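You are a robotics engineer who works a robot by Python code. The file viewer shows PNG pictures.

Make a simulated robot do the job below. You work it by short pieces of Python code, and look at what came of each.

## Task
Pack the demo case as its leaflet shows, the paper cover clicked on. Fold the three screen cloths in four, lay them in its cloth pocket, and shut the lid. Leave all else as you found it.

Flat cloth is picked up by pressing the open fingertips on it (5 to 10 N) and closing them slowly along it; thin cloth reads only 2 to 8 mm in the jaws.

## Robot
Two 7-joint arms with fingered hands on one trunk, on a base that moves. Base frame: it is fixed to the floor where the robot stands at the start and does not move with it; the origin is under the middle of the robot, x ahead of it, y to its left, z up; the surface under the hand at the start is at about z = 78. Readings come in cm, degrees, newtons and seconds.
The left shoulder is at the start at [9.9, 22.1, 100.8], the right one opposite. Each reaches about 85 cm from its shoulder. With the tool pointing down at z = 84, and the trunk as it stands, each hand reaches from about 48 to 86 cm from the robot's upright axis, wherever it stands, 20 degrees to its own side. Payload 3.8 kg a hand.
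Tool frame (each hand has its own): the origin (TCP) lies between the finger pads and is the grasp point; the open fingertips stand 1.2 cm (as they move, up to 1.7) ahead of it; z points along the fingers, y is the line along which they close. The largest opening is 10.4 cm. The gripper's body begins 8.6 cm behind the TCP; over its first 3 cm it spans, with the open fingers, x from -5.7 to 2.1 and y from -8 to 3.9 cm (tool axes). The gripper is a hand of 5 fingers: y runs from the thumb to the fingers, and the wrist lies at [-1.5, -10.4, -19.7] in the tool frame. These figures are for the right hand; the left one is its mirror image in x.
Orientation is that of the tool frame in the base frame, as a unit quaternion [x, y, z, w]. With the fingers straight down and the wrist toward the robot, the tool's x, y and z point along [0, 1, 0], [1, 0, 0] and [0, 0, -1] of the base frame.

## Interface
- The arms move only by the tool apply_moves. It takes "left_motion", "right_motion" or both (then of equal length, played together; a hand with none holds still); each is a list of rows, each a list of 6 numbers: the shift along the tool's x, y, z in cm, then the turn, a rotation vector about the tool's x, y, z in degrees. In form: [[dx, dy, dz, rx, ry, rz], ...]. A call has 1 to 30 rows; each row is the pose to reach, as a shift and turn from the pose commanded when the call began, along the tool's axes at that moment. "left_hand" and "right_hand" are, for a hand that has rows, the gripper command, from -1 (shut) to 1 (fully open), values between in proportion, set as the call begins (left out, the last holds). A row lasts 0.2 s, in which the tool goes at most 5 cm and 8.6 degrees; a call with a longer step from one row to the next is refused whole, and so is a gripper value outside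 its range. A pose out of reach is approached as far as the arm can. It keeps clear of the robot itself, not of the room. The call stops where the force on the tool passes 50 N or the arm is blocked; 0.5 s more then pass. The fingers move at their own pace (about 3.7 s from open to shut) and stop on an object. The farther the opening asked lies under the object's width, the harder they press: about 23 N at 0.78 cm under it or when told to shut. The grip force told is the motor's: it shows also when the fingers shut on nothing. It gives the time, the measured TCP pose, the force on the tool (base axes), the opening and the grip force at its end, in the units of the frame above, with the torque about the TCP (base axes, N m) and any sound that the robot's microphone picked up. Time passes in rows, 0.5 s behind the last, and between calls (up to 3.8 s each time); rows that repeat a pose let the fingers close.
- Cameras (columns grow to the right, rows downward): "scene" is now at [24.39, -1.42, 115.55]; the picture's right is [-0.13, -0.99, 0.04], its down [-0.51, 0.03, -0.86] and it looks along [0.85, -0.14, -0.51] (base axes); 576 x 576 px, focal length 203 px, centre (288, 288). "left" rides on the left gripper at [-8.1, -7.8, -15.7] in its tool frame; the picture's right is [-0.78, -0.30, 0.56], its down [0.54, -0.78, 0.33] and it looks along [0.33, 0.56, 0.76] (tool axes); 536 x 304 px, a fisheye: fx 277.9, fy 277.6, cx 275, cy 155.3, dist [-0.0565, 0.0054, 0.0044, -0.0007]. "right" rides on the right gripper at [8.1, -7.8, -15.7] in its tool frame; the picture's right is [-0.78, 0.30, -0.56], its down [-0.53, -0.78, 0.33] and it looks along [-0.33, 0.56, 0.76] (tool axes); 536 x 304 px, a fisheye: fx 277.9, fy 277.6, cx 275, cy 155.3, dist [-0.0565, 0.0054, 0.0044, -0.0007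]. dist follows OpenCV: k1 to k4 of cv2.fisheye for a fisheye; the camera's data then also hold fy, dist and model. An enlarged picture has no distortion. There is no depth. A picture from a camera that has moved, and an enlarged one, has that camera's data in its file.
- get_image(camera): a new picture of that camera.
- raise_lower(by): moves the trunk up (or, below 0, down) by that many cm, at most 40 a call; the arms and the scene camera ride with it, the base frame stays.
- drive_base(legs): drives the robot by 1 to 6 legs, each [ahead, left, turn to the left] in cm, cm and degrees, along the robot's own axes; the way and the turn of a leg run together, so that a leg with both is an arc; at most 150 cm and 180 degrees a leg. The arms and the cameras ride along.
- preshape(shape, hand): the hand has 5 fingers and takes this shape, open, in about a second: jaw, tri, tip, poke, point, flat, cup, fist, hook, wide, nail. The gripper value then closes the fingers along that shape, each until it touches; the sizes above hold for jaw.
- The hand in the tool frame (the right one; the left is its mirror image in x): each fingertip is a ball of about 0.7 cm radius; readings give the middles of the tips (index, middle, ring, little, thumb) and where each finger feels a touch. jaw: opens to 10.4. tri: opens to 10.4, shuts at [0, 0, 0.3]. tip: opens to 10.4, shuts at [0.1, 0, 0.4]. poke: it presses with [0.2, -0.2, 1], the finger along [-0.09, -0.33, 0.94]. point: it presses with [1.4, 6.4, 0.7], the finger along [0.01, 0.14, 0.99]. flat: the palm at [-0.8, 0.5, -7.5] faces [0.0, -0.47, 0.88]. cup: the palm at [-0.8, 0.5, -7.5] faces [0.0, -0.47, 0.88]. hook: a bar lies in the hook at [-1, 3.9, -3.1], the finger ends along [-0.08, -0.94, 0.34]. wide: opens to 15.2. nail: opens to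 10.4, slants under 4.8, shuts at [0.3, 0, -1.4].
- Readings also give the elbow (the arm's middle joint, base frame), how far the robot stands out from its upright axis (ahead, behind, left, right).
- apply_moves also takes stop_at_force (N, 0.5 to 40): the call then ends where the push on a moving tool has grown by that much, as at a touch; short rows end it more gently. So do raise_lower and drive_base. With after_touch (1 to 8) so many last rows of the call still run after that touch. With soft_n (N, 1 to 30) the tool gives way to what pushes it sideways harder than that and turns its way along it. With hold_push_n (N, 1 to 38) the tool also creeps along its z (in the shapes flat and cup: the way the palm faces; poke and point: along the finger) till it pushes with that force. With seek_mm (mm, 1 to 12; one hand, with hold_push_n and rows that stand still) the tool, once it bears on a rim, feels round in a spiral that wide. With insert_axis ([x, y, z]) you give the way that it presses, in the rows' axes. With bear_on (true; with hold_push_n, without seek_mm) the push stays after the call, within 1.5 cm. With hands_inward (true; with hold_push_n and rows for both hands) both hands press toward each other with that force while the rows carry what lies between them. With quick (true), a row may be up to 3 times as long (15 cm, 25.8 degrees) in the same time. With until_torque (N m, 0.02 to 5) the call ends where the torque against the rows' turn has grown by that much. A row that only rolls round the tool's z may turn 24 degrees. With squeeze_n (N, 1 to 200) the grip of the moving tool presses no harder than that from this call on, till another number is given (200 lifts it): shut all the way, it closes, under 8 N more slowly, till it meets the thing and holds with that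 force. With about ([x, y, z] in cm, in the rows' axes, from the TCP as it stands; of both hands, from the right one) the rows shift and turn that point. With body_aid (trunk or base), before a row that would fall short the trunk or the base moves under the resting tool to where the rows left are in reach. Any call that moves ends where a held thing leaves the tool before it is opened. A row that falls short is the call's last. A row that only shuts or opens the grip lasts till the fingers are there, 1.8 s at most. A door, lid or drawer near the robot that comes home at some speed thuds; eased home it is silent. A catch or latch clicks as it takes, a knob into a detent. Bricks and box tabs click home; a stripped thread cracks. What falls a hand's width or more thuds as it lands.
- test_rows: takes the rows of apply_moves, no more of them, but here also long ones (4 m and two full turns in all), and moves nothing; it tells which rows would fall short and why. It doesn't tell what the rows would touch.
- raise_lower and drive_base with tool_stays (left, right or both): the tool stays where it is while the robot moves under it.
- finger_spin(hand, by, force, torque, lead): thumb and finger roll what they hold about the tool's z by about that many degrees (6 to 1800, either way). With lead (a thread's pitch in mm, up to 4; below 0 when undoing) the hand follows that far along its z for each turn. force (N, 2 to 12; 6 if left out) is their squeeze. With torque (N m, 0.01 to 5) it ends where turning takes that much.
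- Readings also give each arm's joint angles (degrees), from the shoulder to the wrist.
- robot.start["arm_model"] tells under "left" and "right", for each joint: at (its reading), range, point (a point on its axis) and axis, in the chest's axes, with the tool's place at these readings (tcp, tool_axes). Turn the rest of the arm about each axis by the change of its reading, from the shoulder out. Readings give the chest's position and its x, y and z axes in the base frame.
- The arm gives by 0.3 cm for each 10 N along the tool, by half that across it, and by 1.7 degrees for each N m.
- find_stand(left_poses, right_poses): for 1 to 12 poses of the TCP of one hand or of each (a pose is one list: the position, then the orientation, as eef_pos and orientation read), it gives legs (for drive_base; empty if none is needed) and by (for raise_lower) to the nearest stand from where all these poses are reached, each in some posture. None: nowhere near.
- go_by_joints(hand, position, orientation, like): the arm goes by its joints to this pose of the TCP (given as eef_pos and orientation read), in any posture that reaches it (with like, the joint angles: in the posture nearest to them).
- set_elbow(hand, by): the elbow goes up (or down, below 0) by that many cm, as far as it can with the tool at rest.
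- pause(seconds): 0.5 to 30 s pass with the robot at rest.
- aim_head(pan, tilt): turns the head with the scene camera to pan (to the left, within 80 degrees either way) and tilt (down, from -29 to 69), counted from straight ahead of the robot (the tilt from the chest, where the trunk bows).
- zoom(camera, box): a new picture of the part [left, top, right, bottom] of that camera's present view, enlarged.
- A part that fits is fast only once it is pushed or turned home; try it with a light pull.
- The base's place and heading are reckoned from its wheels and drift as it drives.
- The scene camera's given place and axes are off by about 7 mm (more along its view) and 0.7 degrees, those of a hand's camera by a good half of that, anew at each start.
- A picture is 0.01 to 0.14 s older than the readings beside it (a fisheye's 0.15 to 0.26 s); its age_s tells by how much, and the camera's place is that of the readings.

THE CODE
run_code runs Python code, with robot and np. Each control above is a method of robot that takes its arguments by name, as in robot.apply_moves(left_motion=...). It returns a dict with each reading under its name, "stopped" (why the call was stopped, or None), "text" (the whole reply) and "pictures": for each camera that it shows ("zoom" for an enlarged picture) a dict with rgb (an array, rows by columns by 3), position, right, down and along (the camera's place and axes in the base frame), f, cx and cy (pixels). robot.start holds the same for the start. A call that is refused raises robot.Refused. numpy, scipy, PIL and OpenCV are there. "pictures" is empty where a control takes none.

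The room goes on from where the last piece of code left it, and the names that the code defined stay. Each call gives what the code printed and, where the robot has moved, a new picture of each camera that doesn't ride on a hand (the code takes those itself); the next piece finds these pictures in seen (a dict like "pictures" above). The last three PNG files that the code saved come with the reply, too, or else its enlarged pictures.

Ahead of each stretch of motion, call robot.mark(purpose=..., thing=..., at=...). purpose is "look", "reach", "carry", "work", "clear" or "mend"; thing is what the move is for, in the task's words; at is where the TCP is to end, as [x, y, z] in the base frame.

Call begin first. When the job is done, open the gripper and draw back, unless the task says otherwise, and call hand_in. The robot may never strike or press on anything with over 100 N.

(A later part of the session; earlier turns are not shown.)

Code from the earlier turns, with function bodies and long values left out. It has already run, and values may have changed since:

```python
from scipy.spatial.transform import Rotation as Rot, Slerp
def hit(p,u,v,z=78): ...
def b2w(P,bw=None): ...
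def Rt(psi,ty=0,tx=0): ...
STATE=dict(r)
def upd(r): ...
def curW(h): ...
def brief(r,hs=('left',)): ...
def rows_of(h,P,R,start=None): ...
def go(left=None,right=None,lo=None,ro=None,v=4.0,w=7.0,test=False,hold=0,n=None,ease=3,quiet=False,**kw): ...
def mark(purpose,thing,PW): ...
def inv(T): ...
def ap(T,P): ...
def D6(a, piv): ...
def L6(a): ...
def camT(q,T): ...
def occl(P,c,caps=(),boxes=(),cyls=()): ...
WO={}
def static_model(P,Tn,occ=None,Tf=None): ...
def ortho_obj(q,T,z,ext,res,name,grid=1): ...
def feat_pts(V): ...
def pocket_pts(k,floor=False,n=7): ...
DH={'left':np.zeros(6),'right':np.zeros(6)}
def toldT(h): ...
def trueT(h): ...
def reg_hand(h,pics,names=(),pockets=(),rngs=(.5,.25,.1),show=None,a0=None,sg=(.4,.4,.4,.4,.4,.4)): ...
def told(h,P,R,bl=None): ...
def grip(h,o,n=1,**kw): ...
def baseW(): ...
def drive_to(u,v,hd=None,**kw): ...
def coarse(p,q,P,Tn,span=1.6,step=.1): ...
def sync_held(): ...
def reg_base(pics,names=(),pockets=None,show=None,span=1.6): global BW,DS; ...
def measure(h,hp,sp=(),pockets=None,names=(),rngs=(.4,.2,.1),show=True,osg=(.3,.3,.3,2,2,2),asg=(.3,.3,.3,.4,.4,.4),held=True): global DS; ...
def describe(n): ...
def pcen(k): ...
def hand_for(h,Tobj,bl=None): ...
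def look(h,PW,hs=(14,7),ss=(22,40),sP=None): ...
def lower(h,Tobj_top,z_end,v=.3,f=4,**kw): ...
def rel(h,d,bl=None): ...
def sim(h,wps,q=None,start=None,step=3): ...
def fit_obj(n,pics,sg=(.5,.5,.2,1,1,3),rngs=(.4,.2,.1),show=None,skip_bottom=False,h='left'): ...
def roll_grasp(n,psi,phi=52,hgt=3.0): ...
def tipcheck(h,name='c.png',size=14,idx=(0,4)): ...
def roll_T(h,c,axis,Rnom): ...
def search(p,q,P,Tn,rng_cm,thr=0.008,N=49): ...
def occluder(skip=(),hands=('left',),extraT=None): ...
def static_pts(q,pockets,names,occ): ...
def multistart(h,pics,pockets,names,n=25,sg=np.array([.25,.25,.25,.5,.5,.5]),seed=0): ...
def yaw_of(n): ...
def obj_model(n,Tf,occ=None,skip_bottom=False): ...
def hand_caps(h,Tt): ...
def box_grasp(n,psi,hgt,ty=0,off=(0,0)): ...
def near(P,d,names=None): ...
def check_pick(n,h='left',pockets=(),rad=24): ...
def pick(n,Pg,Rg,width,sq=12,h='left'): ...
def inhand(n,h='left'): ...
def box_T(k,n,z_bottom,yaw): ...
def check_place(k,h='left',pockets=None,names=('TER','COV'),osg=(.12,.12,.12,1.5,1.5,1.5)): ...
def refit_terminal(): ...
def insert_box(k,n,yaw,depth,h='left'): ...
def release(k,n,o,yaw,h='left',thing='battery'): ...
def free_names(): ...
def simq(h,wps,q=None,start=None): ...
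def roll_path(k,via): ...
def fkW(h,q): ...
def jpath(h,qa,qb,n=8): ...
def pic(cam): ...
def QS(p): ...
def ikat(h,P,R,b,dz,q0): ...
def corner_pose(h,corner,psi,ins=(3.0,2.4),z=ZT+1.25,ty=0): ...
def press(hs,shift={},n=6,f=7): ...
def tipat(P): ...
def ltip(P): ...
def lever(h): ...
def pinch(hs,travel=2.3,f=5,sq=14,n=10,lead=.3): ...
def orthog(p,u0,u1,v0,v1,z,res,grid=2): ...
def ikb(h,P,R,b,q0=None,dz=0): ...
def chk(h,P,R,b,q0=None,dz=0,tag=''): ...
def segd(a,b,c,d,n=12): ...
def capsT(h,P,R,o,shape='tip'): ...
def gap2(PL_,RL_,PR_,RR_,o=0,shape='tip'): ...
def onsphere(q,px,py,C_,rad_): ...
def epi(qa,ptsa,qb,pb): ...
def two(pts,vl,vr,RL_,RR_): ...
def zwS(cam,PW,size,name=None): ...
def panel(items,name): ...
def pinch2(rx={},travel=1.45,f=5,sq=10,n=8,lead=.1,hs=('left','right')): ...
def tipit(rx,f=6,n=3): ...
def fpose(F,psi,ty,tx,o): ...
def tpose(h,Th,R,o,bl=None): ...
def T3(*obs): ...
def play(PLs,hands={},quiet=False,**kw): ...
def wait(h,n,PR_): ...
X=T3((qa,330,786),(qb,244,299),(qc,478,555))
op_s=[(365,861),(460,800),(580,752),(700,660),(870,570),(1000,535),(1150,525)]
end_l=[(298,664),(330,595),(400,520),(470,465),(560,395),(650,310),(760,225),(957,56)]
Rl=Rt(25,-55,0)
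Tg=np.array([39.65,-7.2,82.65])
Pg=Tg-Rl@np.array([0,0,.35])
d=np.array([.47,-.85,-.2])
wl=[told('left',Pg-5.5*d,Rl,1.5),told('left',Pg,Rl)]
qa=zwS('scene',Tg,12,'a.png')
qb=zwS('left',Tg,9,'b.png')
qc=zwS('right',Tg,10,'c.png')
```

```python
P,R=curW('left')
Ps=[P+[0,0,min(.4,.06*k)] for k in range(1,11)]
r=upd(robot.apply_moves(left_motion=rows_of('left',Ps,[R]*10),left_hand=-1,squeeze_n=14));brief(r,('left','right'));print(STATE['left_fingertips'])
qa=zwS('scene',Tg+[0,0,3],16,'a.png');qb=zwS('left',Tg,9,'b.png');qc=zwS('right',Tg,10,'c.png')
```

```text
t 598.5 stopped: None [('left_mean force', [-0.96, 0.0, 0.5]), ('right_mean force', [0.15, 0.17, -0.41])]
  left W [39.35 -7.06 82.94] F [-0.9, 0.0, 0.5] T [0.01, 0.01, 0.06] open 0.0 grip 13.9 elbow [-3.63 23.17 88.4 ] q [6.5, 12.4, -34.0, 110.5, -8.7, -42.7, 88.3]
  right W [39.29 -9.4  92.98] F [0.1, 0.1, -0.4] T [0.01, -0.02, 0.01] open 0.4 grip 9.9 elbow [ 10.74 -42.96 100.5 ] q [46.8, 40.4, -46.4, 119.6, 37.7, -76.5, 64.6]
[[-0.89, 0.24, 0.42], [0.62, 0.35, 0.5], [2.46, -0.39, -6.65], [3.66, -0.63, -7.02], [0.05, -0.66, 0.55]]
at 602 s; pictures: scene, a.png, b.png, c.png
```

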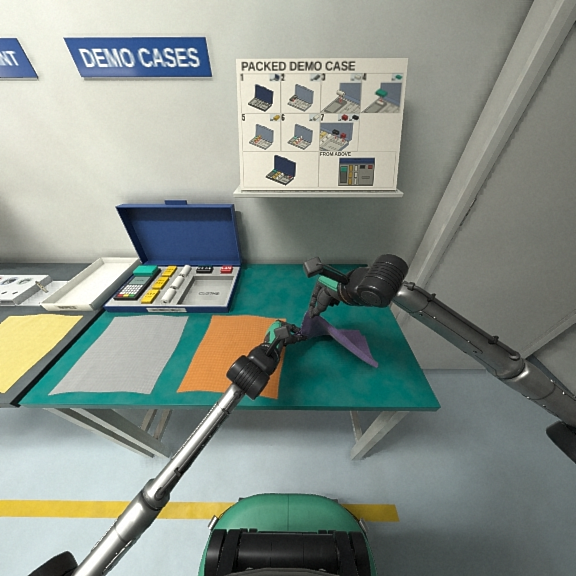

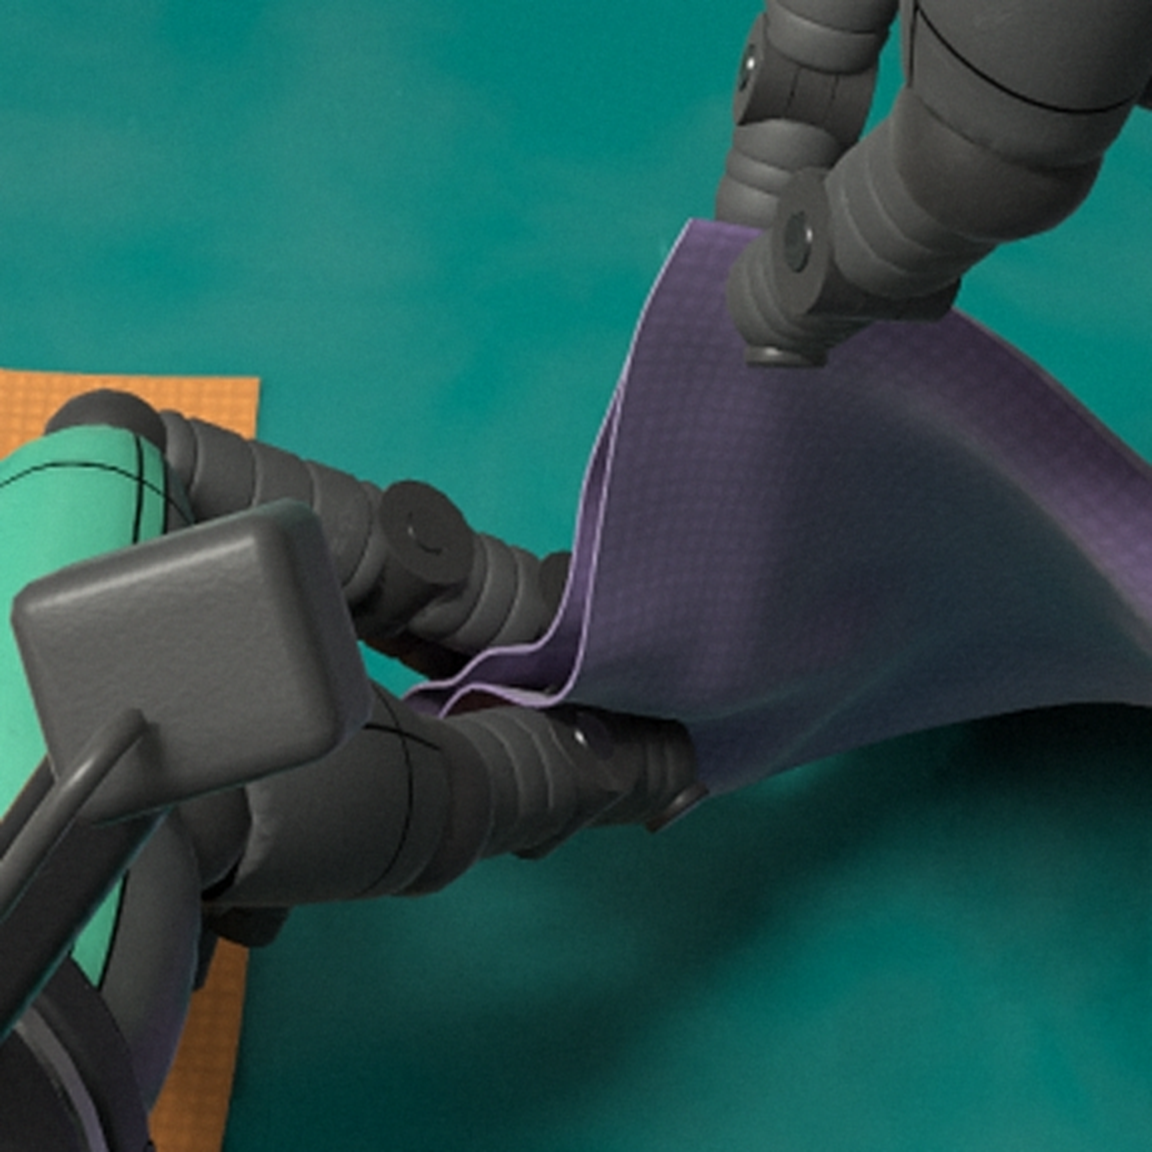

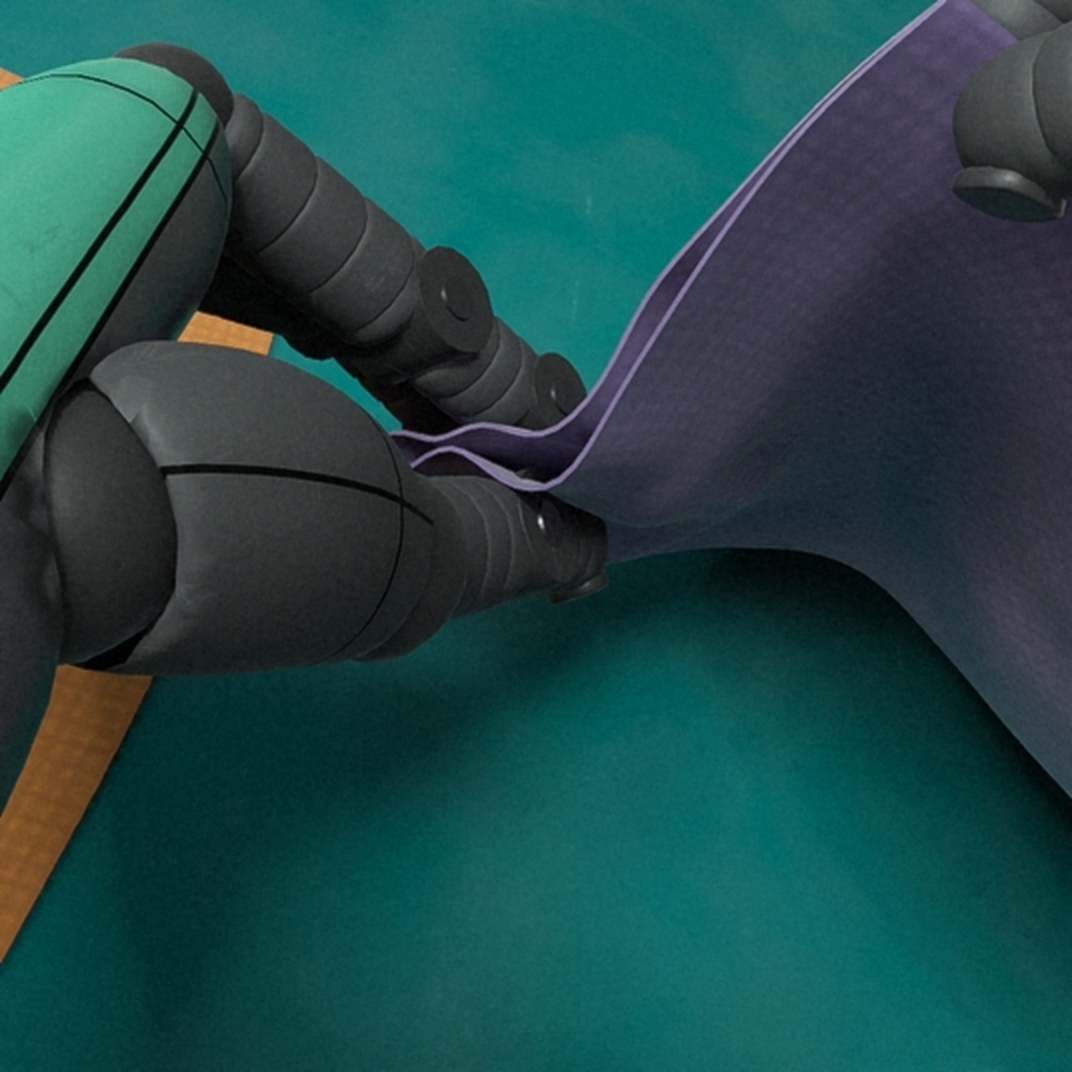

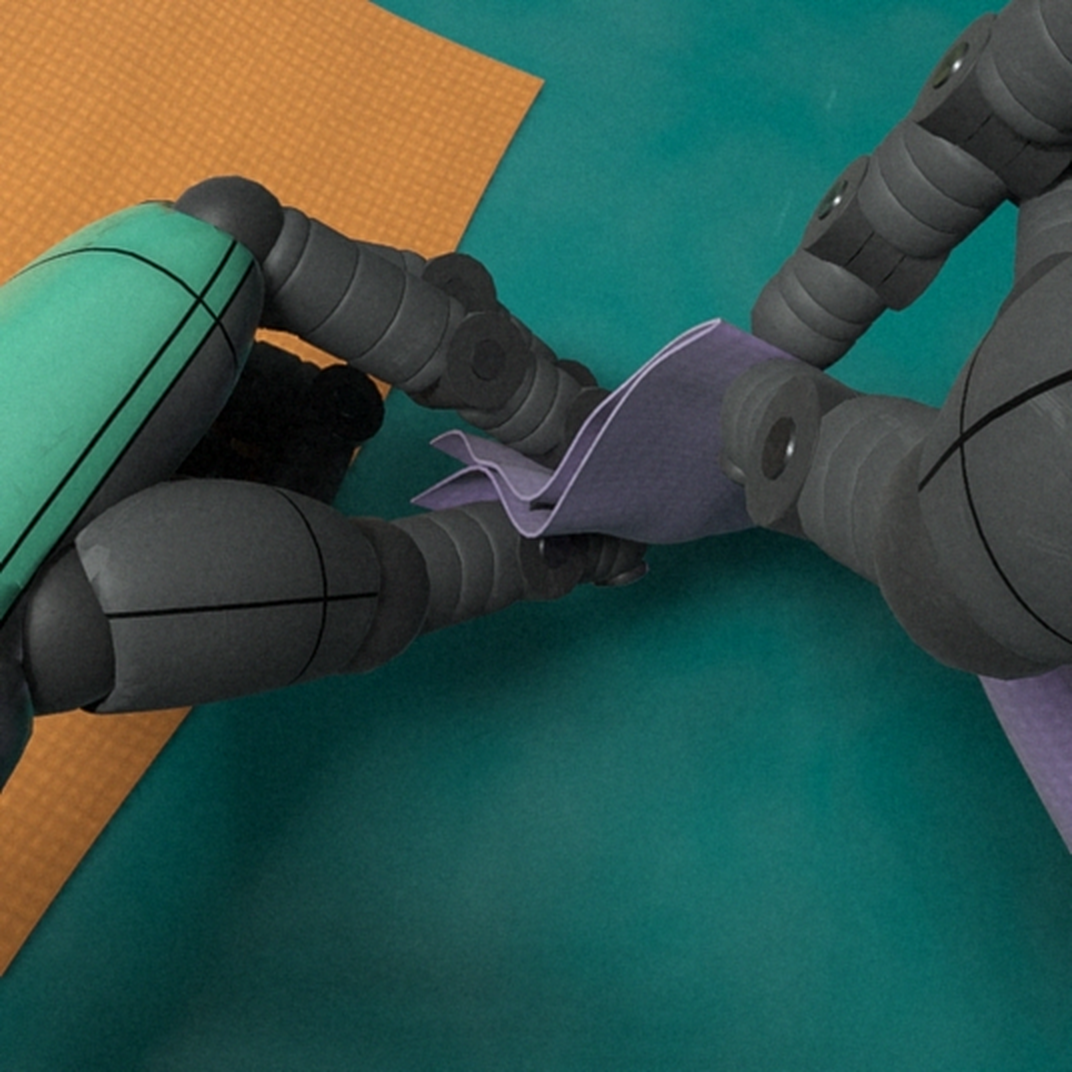

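```python
for n,o_ in WO.items(): print(n,o_['kind'],o_['T'][:3,3].round(1),np.round(o_['d'],1),o_['T'][:3,0].round(2))
# height map of the case
hu=np.arange(20,84,.25);hv=np.arange(-5,64,.25);HU,HV=np.meshgrid(hu,hv,indexing='ij');HM=np.full(HU.shape,78.07)
HM[(HU>52.4)&(HU<76.4)&(HV>17.15)&(HV<59.1)]=81.0
HM[(HU>53.56)&(HU<69.96)&(HV>18.5)&(HV<34.9)]=78.73
for n,o_ in WO.items():
    T=o_['T'];d=np.array(o_['d'],float);d=d if o_['kind']=='box' else None
    if d is None:
        a,b=o_['d'][0],o_['d'][1];print(n,'cyl',a,b);continue
```

```text
B1 box [57.  45.2 81. ] [6.2 3.6 2.2] [1. 0. 0.]
B2 box [64.4 45.2 81. ] [6.2 3.6 2.2] [1. 0. 0.]
B3 box [71.8 45.2 81. ] [6.2 3.6 2.2] [1. 0. 0.]
LAN box [73.2 22.2 81. ] [4.4 3.4 2.8] [ 0. -1. -0.]
PSU box [73.1 31.2 81. ] [6.2 3.4 2.7] [0. 1. 0.]
COV box [70.4 53.4 83. ] [7.3 4.6 1.6] [-0.01  1.   -0.  ]
TER box [64.4 53.3 80.7] [18.   7.8  2.9] [ 1.  0. -0.]
rA cyl [71.8 38.9 81.3] [1.5 5.6] [1. 0. 0.]
rB cyl [64.4 38.9 81.3] [1.5 5.6] [1. 0. 0.]
rC cyl [57.  38.9 81.3] [1.5 5.6] [1. 0. 0.]
rD cyl [70.3 53.3 81.8] [1.5 5.6] [ 0. -1.  0.]
rA cyl 1.5066011850611836 5.601778710344859
rB cyl 1.5066011850611836 5.601778710344859
rC cyl 1.5066011850611836 5.601778710344859
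rD cyl 1.5066011850611836 5.601778710344859
at 602 s; pictures: none, as the robot has not moved
```

```python
for n,o_ in WO.items():
    T=o_['T'];d=np.array(o_['d'],float)
    if n=='rD': continue
    ext=np.abs(T[:3,:3])@(d/2 if o_['kind']=='box' else np.array([d[1]/2,d[0],d[0]]));c=T[:3,3]
    if o_['kind']!='box': ext=np.array([d[1]/2,d[0],d[0]])
    m=(abs(HU-c[0])<ext[0])&(abs(HV-c[1])<ext[1]);HM[m]=np.maximum(HM[m],c[2]+ext[2])
from scipy.spatial import cKDTree
pts=[np.stack([HU,HV,HM],-1).reshape(-1,3)]
zz,vv=np.meshgrid(np.arange(81,106,.5),np.arange(17.15,59.2,.5));pts.append(np.stack([76.4+(zz-81)*.1,vv,zz],-1).reshape(-1,3))
uu,vv=np.meshgrid(np.arange(63.5,80,.5),np.arange(-34,12.1,.5));pts.append(np.stack([uu,vv,np.full_like(uu,112.6)],-1).reshape(-1,3))
KD=cKDTree(np.vstack(pts))
def room(h,P,R,o=0,shape='tip',skip=()):
    best=(99,)
    for i,(a,b,r_) in enumerate(capsT(h,P,R,o,shape)):
        if i in skip: continue
        X=a+(b-a)*np.linspace(0,1,8)[:,None];d,j=KD.query(X);k=d.argmin()
        if d[k]-r_<best[0]: best=(round(float(d[k]-r_),1),i,KD.data[j[k]].round(1).tolist())
    return best
PINCH={'left':np.array([-.05,-.2,.5]),'right':np.array([.1,-.17,.25])}
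def ppose(h,Pp,R): return np.array(Pp,float)-R@PINCH[h]
def pinchW(h): return ap(trueT(h),PINCH[h])
print(pinchW('left'),pinchW('right'),np.linalg.norm(pinchW('left')-pinchW('right')))
for al in(0,10):
  for tl,tr in((-20,30),(-25,25),(-15,35),(-20,35),(-25,30),(-30,30)):
    for tx in(10,25):
      RL=Rt(-al,tl,tx);RR=Rt(al,tr,tx);a=ppose('left',[57.3,30.7,81.0],RL);b=ppose('right',[57.3,21.4,81.0],RR)
      print(al,tl,tr,tx,gap2(a,RL,b,RR,0,'tri')[0],room('left',a,RL,3,'tri'),room('right',b,RR,3,'tip'))
```

```text
[39.46 -7.49 82.99] [39.22 -9.21 93.08] 10.235104414167271
0 -20 30 10 1.0 (0.3, 4, [53.5, 31.2, 81.0]) (0.0, 4, [53.5, 20.8, 81.0])
0 -20 30 25 -1.9 (-0.5, 4, [53.5, 31.0, 81.0]) (-0.7, 4, [53.5, 21.2, 81.0])
0 -25 25 10 1.1 (0.3, 4, [53.5, 31.2, 81.0]) (0.1, 4, [53.5, 20.8, 81.0])
0 -25 25 25 -1.9 (-0.6, 4, [53.5, 31.0, 81.0]) (-0.7, 4, [53.5, 21.2, 81.0])
0 -15 35 10 1.0 (0.3, 5, [53.5, 31.0, 81.0]) (-0.0, 4, [53.5, 20.8, 81.0])
0 -15 35 25 -1.8 (-0.5, 4, [53.5, 31.0, 81.0]) (-0.7, 4, [53.5, 21.2, 81.0])
0 -20 35 10 2.6 (0.3, 4, [53.5, 31.2, 81.0]) (-0.0, 4, [53.5, 20.8, 81.0])
0 -20 35 25 -0.6 (-0.5, 4, [53.5, 31.0, 81.0]) (-0.7, 4, [53.5, 21.2, 81.0])
0 -25 30 10 2.6 (0.3, 4, [53.5, 31.2, 81.0]) (0.0, 4, [53.5, 20.8, 81.0])
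0 -25 30 25 -0.6 (-0.6, 4, [53.5, 31.0, 81.0]) (-0.7, 4, [53.5, 21.2, 81.0])
0 -30 30 10 4.2 (0.0, 13, [59.8, 37.5, 82.8]) (0.0, 4, [53.5, 20.8, 81.0])
0 -30 30 25 0.6 (-0.6, 4, [53.5, 31.0, 81.0]) (-0.7, 4, [53.5, 21.2, 81.0])
10 -20 30 10 5.1 (0.4, 4, [53.5, 31.8, 81.0]) (0.1, 4, [53.5, 20.2, 81.0])
10 -20 30 25 3.4 (-0.5, 4, [53.5, 31.5, 81.0]) (-0.6, 4, [53.5, 20.5, 81.0])
10 -25 25 10 5.1 (0.4, 4, [53.5, 32.0, 81.0]) (0.1, 4, [53.5, 20.2, 81.0])
10 -25 25 25 3.4 (-0.5, 4, [53.5, 31.5, 81.0]) (-0.6, 4, [53.5, 20.5, 81.0])
10 -15 35 10 5.1 (0.4, 4, [53.5, 31.8, 81.0]) (0.1, 4, [53.5, 20.0, 81.0])
10 -15 35 25 3.5 (-0.5, 4, [53.5, 31.5, 81.0]) (-0.6, 4, [53.5, 20.5, 81.0])
10 -20 35 10 6.0 (0.4, 4, [53.5, 31.8, 81.0]) (0.1, 4, [53.5, 20.0, 81.0])
10 -20 35 25 4.7 (-0.5, 4, [53.5, 31.5, 81.0]) (-0.6, 4, [53.5, 20.5, 81.0])
10 -25 30 10 6.0 (0.4, 4, [53.5, 32.0, 81.0]) (0.1, 4, [53.5, 20.2, 81.0])
10 -25 30 25 4.7 (-0.5, 4, [53.5, 31.5, 81.0]) (-0.6, 4, [53.5, 20.5, 81.0])
10 -30 30 10 6.0 (0.2, 14, [57.8, 37.5, 82.8]) (0.1, 4, [53.5, 20.2, 81.0])
10 -30 30 25 5.9 (-0.5, 4, [53.5, 31.8, 81.0]) (-0.6, 4, [53.5, 20.5, 81.0])
at 602 s; pictures: none, as the robot has not moved
```

```python
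for RLa,RRa in(((-8,-5,3),(10,50,5)),((-5,0,3),(10,55,5)),((-5,0,3),(20,45,15)),((0,0,3),(15,55,10))):
    RL=Rt(*RLa);RR=Rt(*RRa);print(RLa,RRa)
    for u,z in((57.3,81.8),(68,91),(58,104)):
        a=ppose('left',[u,30.7,z],RL);b=ppose('right',[u,21.4,z],RR)
        print(' ',u,z,gap2(a,RL,b,RR,0,'tri')[0],room('left',a,RL,3,'tri'),room('right',b,RR,3,'tip'))
        chk('left',a,RL,(-3,24),tag='     ');chk('right',b,RR,(-3,24),tag='     ')
```

```text
(-8, -5, 3) (10, 50, 5)
  57.3 81.8 5.9 (1.0, 5, [53.5, 31.0, 81.0]) (0.1, 14, [61.2, 17.2, 81.0])
      l [57.5 30.8 82.3] [ 52.  27. -55.  86.  28. -62.  43.] err 0.00 m 50 elb [22. 57. 99.] wr [ 47.  35. 101.] d 49
      r [57.5 21.2 81.9] [ 42.  27. -43.  74.  79. -34.  17.] err 0.00 m 50 elb [18. -9. 96.] wr [48.  4. 93.] d 53
  68 91 5.9 (5.0, 13, [77.8, 34.2, 94.5]) (3.2, 17, [63.5, 12.0, 112.6])
      l [68.2 30.8 91.5] [ 74.  15. -57.  56.  43. -60.  29.] err 0.00 m 38 elb [ 28.  51. 108.] wr [ 57.  35. 110.] d 58
      r [68.2 21.2 91.1] [ 63.  12. -36.  43.  82. -46.   6.] err 0.01 m 35 elb [ 27.  -3. 103.] wr [ 59.   4. 102.] d 60
  58 104 5.9 (16.2, 13, [78.9, 34.2, 105.5]) (3.7, 1, [63.5, 12.0, 112.6])
      l [ 58.2  30.8 104.5] [ 86.  33. -66.  91.  55. -77.  48.] err 0.00 m 38 elb [ 27.  59. 114.] wr [ 47.  35. 123.] d 48
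      r [ 58.2  21.2 104.1] [ 58.  32. -39.  91.  71. -54.  45.] err 0.00 m 53 elb [ 23. -12. 103.] wr [ 49.   4. 115.] d 48
(-5, 0, 3) (10, 55, 5)
  57.3 81.8 6.0 (1.0, 5, [53.5, 31.0, 81.0]) (-0.1, 14, [61.2, 17.2, 81.0])
      l [57.5 30.7 82.3] [ 53.  24. -57.  86.  22. -68.  46.] err 0.00 m 47 elb [22. 56. 99.] wr [ 46.  33. 101.] d 49
      r [57.5 21.2 81.9] [ 39.  24. -37.  71.  84. -36.  10.] err 0.00 m 47 elb [18. -8. 95.] wr [48.  3. 91.] d 54
  68 91 6.0 (5.2, 13, [77.8, 34.2, 95.0]) (3.5, 17, [63.5, 11.0, 112.6])
      l [68.2 30.7 91.5] [ 75.  13. -59.  56.  37. -63.  34.] err 0.00 m 36 elb [ 29.  50. 108.] wr [ 57.  33. 111.] d 58
      r [68.2 21.2 91.1] [ 63.  10. -31.  40.  85. -47.   1.] err 0.01 m 33 elb [ 27.  -2. 103.] wr [ 59.   3. 101.] d 60
  58 104 6.0 (16.5, 13, [78.9, 34.2, 105.5]) (3.8, 1, [63.5, 12.0, 112.6])
      l [ 58.2  30.7 104.5] [ 90.  31. -71.  90.  53. -80.  51.] err 0.01 m 35 elb [ 28.  58. 115.] wr [ 47.  33. 124.] d 48
      r [ 58.2  21.2 104.1] [ 55.  31. -36.  90.  73. -52.  43.] err 0.00 m 54 elb [ 22. -12. 102.] wr [ 49.   3. 114.] d 48
(-5, 0, 3) (20, 45, 15)
  57.3 81.8 4.0 (1.0, 5, [53.5, 31.0, 81.0]) (0.5, 4, [53.5, 19.5, 81.0])
      l [57.5 30.7 82.3] [ 53.  24. -57.  86.  22. -68.  46.] err 0.00 m 47 elb [22. 56. 99.] wr [ 46.  33. 101.] d 49
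      r [57.5 21.2 81.9] [ 42.  28. -46.  76.  81. -29.   9.] err 0.00 m 51 elb [ 18. -10.  97.] wr [48.  4. 92.] d 53
  68 91 4.0 (5.2, 13, [77.8, 34.2, 95.0]) (4.2, 14, [77.4, 17.2, 91.0])
      l [68.2 30.7 91.5] [ 75.  13. -59.  56.  37. -63.  34.] err 0.00 m 36 elb [ 29.  50. 108.] wr [ 57.  33. 111.] d 58
      r [68.2 21.2 91.1] [ 62.  13. -37.  47.  83. -43.  -2.] err 0.00 m 36 elb [ 26.  -3. 103.] wr [ 58.   4. 102.] d 59
  58 104 4.0 (16.5, 13, [78.9, 34.2, 105.5]) (3.8, 2, [63.5, 12.0, 112.6])
      l [ 58.2  30.7 104.5] [ 90.  31. -71.  90.  53. -80.  51.] err 0.01 m 35 elb [ 28.  58. 115.] wr [ 47.  33. 124.] d 48
      r [ 58.2  21.2 104.1] [ 57.  33. -39.  92.  69. -51.  38.] err 0.00 m 52 elb [ 22. -12. 103.] wr [ 48.   4. 115.] d 47
(0, 0, 3) (15, 55, 10)
  57.3 81.8 5.3 (1.0, 5, [53.5, 30.8, 81.0]) (-0.1, 14, [61.2, 17.2, 81.0])
      l [57.5 30.8 82.3] [ 53.  23. -56.  86.  19. -71.  51.] err 0.00 m 44 elb [22. 55. 99.] wr [ 46.  32. 101.] d 50
      r [57.5 21.2 81.9] [ 37.  22. -35.  71.  87. -36.   3.] err 0.00 m 45 elb [17. -8. 95.] wr [48.  3. 91.] d 54
  68 91 5.3 (5.4, 8, [77.8, 31.6, 94.5]) (4.2, 14, [77.3, 17.2, 90.0])
      l [68.2 30.8 91.5] [ 75.  12. -59.  56.  33. -65.  40.] err 0.00 m 35 elb [ 29.  49. 108.] wr [ 57.  32. 111.] d 58
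      r [68.2 21.2 91.1] [ 62.  10. -29.  40.  87. -47.  -4.] err 0.01 m 33 elb [ 26.  -2. 103.] wr [ 59.   3. 100.] d 60
  58 104 5.3 (16.6, 6, [78.9, 29.6, 105.5]) (3.9, 1, [63.5, 12.0, 112.6])
      l [ 58.2  30.8 104.5] [ 91.  30. -73.  90.  51. -83.  57.] err 0.01 m 32 elb [ 28.  58. 116.] wr [ 47.  32. 124.] d 48
      r [ 58.2  21.2 104.1] [ 54.  31. -35.  90.  74. -50.  39.] err 0.00 m 54 elb [ 22. -12. 101.] wr [ 49.   3. 113.] d 48
at 602 s; pictures: none, as the robot has not moved
```

```python
from scipy.spatial.transform import Slerp
RLf=Rt(-8,-5,3);RRf=Rt(10,48,5)
def tpin(h): p,R=curW(h);return p+R@PINCH[h]
def ease(n,e=3):
    k=np.arange(n)+.5;f=np.cumsum(np.minimum(1,np.minimum(k+.5,n-k+.5)/e));return f/f[-1]
def slerp(Ra,Rb,s): return Slerp([0,1],Rot.from_matrix([Ra,Rb]))(np.clip(s,0,1)).as_matrix()
def pair(C,D,RLs,RRs):
    """C centres, D right->left pinch vectors (true); gives told paths"""
    out={}
    for h,sg,Rs in(('left',1,RLs),('right',-1,RRs)):
        out[h]=(np.array([c+sg*d/2-R@PINCH[h]-DH[h][:3] for c,d,R in zip(C,D,Rs)]),np.array(Rs))
    return out
a,b=pinchW('left'),pinchW('right');c0=(a+b)/2;d0=a-b
s=ease(20);ph0=np.arctan2(d0[2],d0[1]);ph=ph0*(1-s);L=np.linalg.norm(d0)+(9.4-np.linalg.norm(d0))*np.minimum(1,s*3)
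D=np.stack([d0[0]*(1-s),L*np.cos(ph),L*np.sin(ph)],1);C=c0+(np.array([39.5,-11.5,102.3])-c0)*s[:,None]
PP=pair(C,D,slerp(curW('left')[1],RLf,s),slerp(curW('right')[1],RRf,s))
print([gap2(PP['left'][0][i],PP['left'][1][i],PP['right'][0][i],PP['right'][1][i],0,'tri')[0] for i in range(20)])
t=robot.test_rows(**{h+'_motion':rows_of(h,*PP[h]) for h in PP});print(t['text'].split('fingertips at')[0])
print(PP['right'][0][[0,5,10,15,19]],PP['left'][0][[0,5,10,15,19]],curW('left')[0],curW('right')[0],DH)
```

```text
[np.float64(6.3), np.float64(6.3), np.float64(6.3), np.float64(6.3), np.float64(6.4), np.float64(6.3), np.float64(6.1), np.float64(6.1), np.float64(6.1), np.float64(6.1), np.float64(6.0), np.float64(6.0), np.float64(6.0), np.float64(6.0), np.float64(6.0), np.float64(6.0), np.float64(6.0), np.float64(6.0), np.float64(6.0), np.float64(6.0)]
every row is in reach
left 
[[ 39.3   -9.58  93.2 ]
 [ 39.37 -11.96  95.92]
 [ 39.46 -14.14  98.55]
 [ 39.54 -15.78 100.83]
 [ 39.59 -16.43 102.1 ]] [[ 39.36  -7.    83.26]
 [ 39.44  -6.35  88.01]
 [ 39.51  -6.04  93.36]
 [ 39.56  -6.3   99.02]
 [ 39.58  -6.78 102.5 ]] [39.35 -7.06 82.94] [39.29 -9.4  92.98] {'left': array([0.1 , 0.05, 0.3 , 0.  , 0.  , 0.  ]), 'right': array([0.1, 0. , 0.3, 0. , 0. , 0. ])}
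at 603 s; pictures: scene
```

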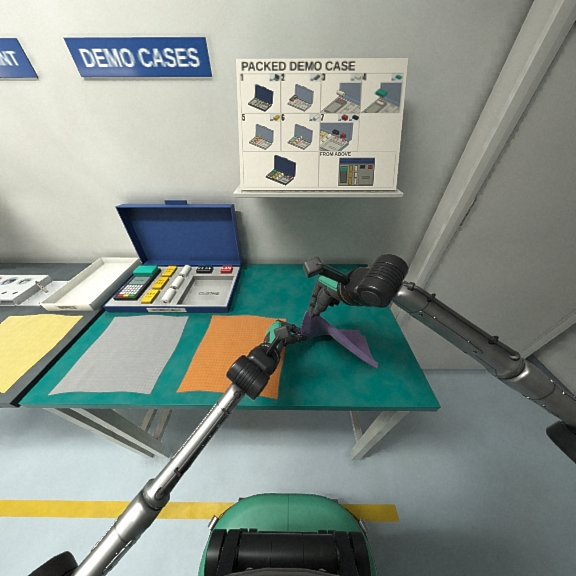

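```python
mark('carry','purple screen cloth',[39.5,-11.5,102.3])
r=play(PP)
qa=zwS('scene',[40,-12,91],34,'a.png');qb=zwS('left',[39.5,-12,96],22,'b.png');qc=zwS('right',[39.5,-12,95],22,'c.png')
```

```text
t 607.9 stopped: None []
  left W [ 39.72  -6.72 102.49] F [-0.3, -0.4, -0.4] T [0.0, -0.05, 0.03] open 0.0 grip 14.3 elbow [ 18.88  22.98 102.48] q [62.1, 13.0, -48.2, 109.6, 27.2, -102.5, 52.5]
  right W [ 39.64 -16.37 102.06] F [-0.1, 0.5, 0.2] T [0.0, -0.01, 0.0] open 0.4 grip 10.1 elbow [  3.64 -49.89 103.8 ] q [32.9, 58.3, -22.1, 117.7, 81.6, -50.5, 43.7]
at 609 s; pictures: scene, a.png, b.png, c.png
```

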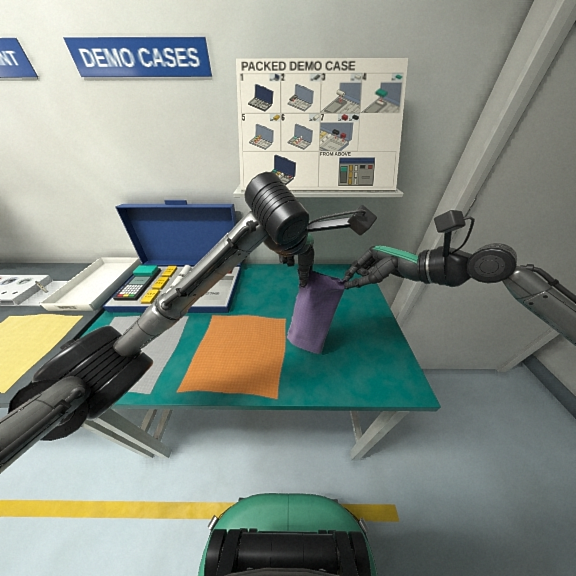

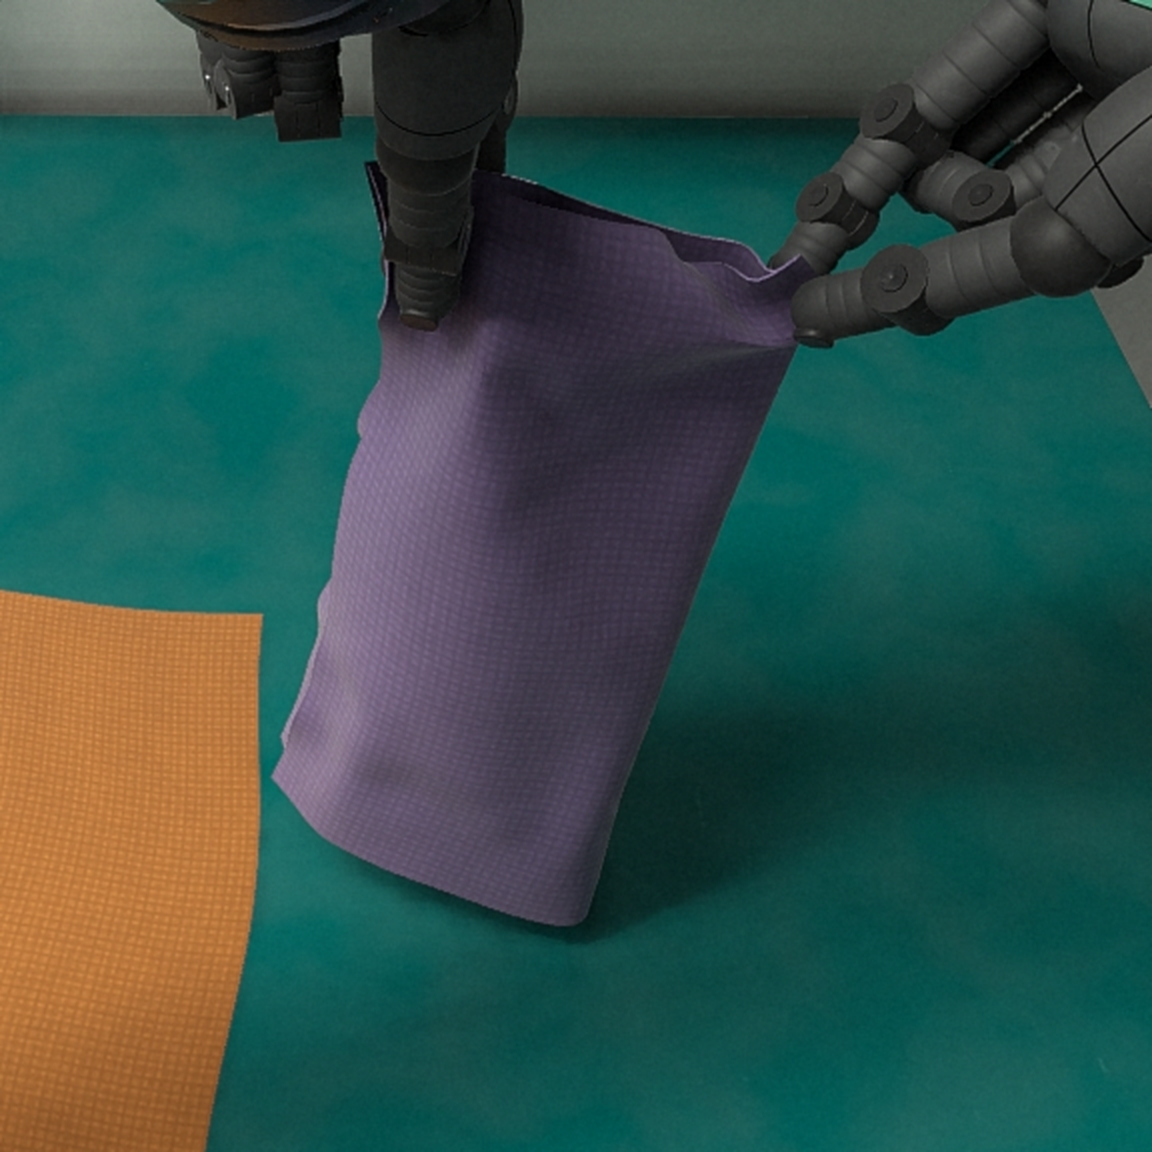

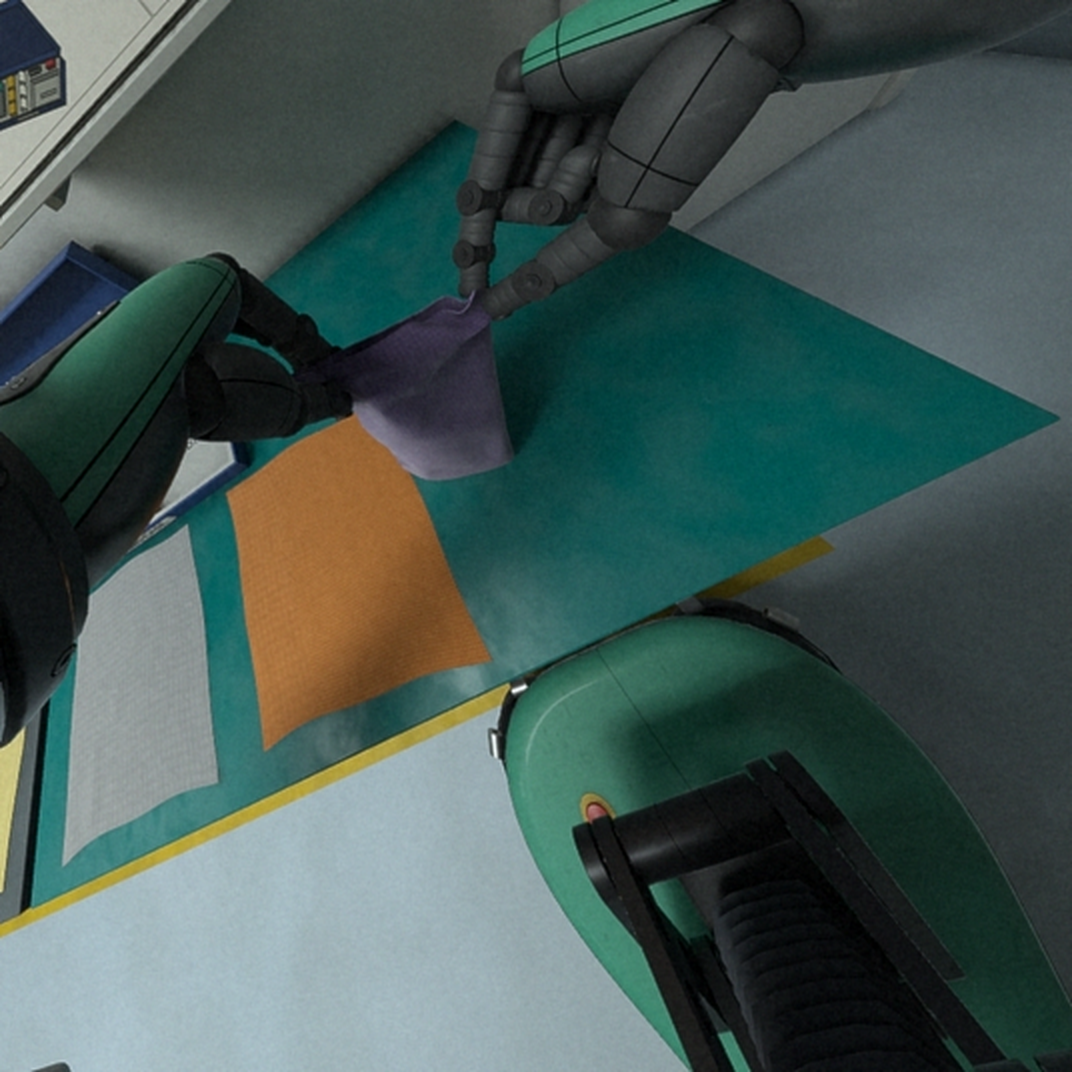

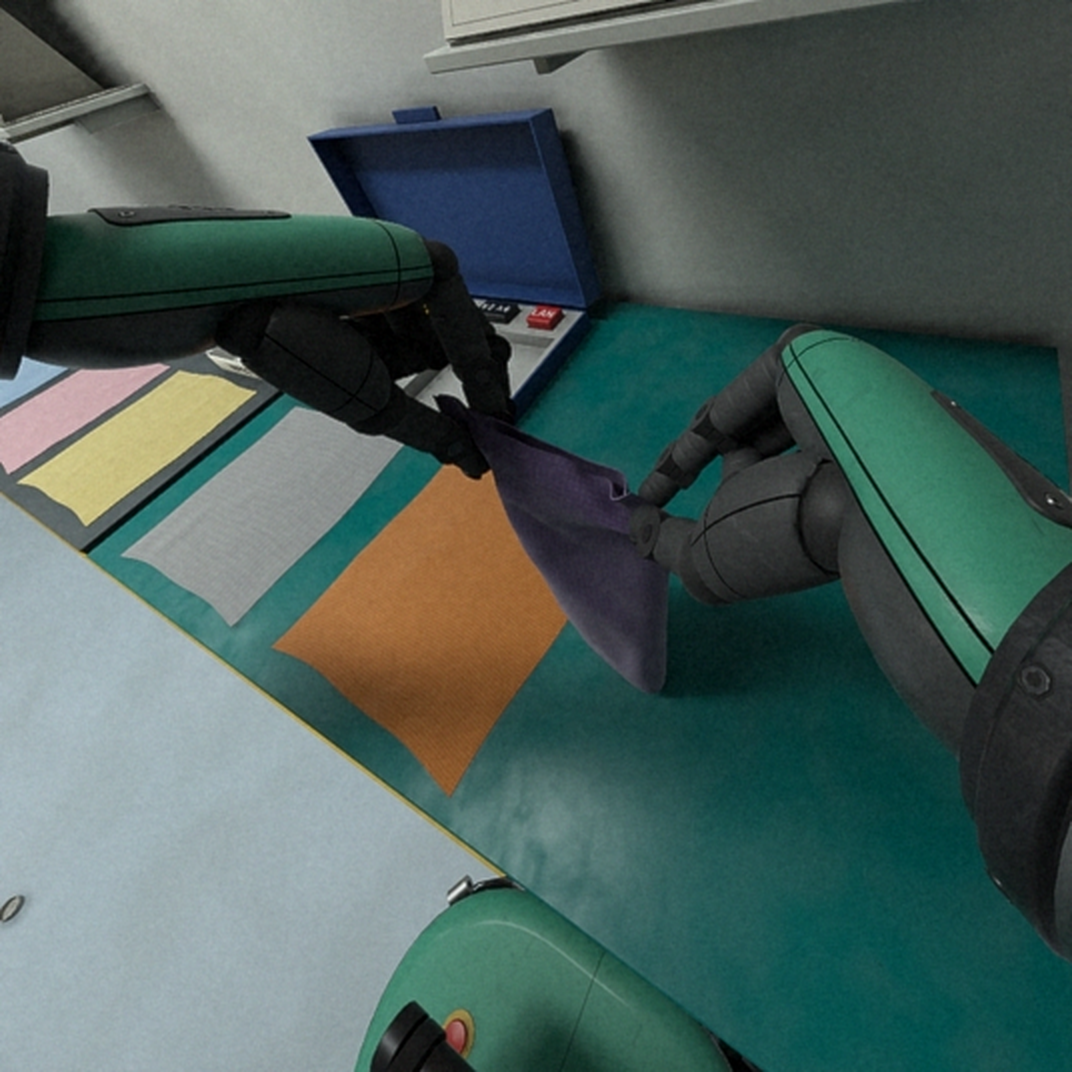

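```python
T3((qa,583,920),(qb,513,457),(qc,657,693))
Pl=pinchW('left');Pr=pinchW('right');print(Pl,Pr)
q=QS(qa)
for px in[(273,777),(281,738),(325,835),(583,920)]:
    print(px,[hit(q,px[0]/2,px[1]/2,z).round(1) for z in(78.2,79.2,80.2)])
qa2=zwS('scene',[40,-10,79.5],16,'a.png')
```

```text
[ 35.96 -12.75  79.62] [0.18 0.19 0.19]
[ 39.63  -6.74 102.29] [ 39.55 -16.14 102.26]
(273, 777) [array([42.8, -2.9, 78.2]), array([42. , -2.9, 79.2]), array([41.3, -2.9, 80.2])]
(281, 738) [array([44.4, -3.1, 78.2]), array([43.6, -3.1, 79.2]), array([42.9, -3.1, 80.2])]
(325, 835) [array([40.5, -4.6, 78.2]), array([39.8, -4.6, 79.2]), array([39.1, -4.6, 80.2])]
(583, 920) [array([ 37.4, -12.8,  78.2]), array([ 36.8, -12.6,  79.2]), array([ 36.2, -12.4,  80.2])]
at 609 s; pictures: a.png
```

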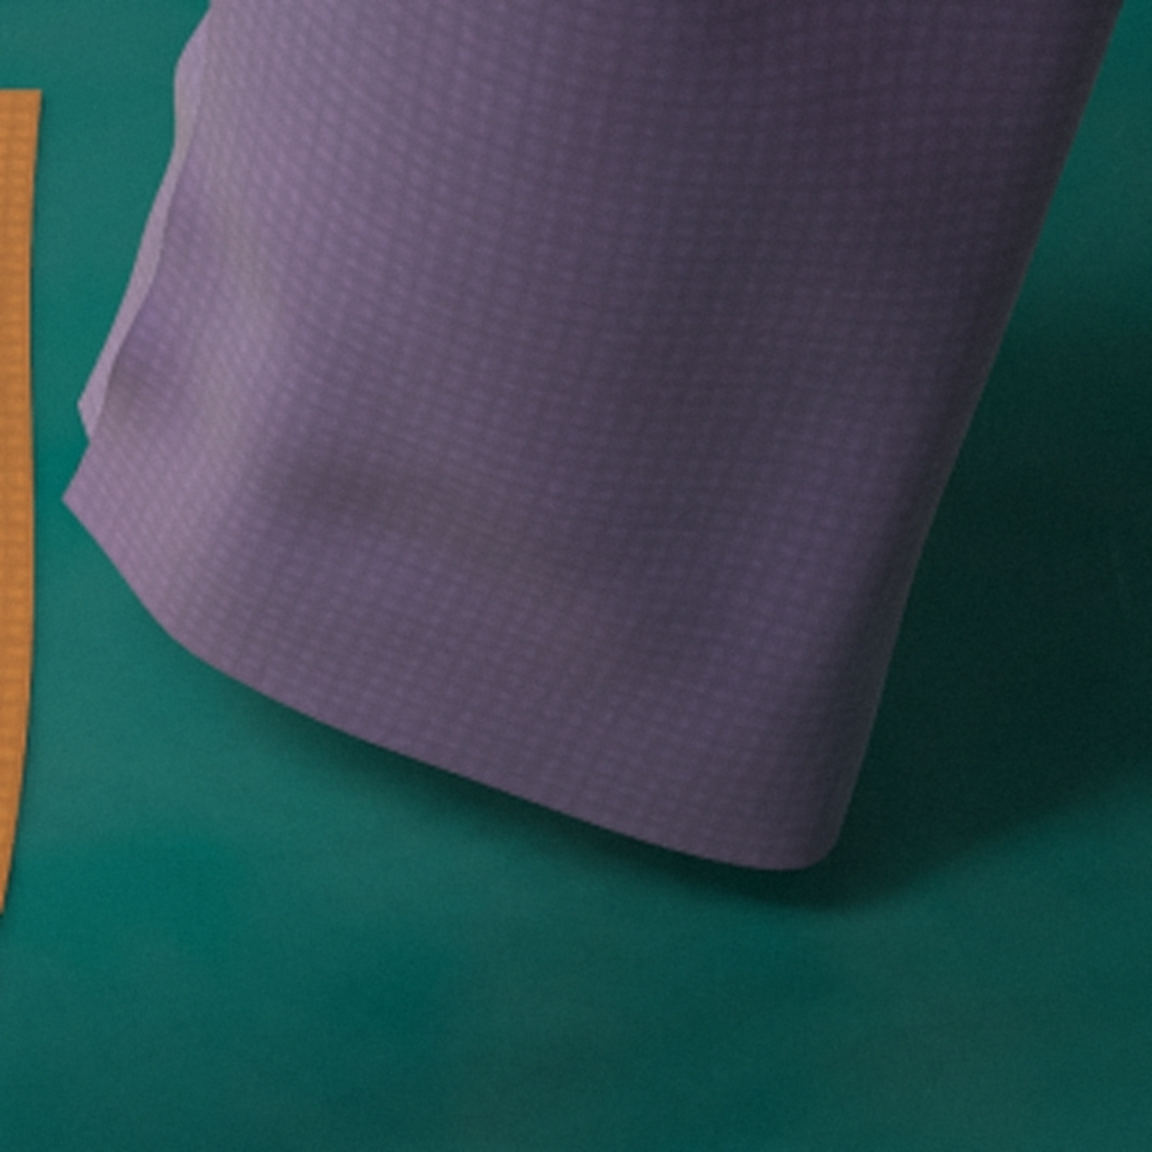

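```python
T3((qa,367,162),(qc,437,398));T3((qa,803,257),(qb,473,293),(qc,612,484))
qa=zwS('scene',[39.6,-11,103],15,'a.png');qb=zwS('left',[39.5,-13,102],9,'b.png');qc=zwS('right',[39.5,-10,102],11,'c.png')
```

```text
[ 40.01  -5.6  105.36] [0.21 0.21]
[ 38.41 -15.49 104.36] [0.4  0.15 0.29]
at 609 s; pictures: a.png, b.png, c.png
```

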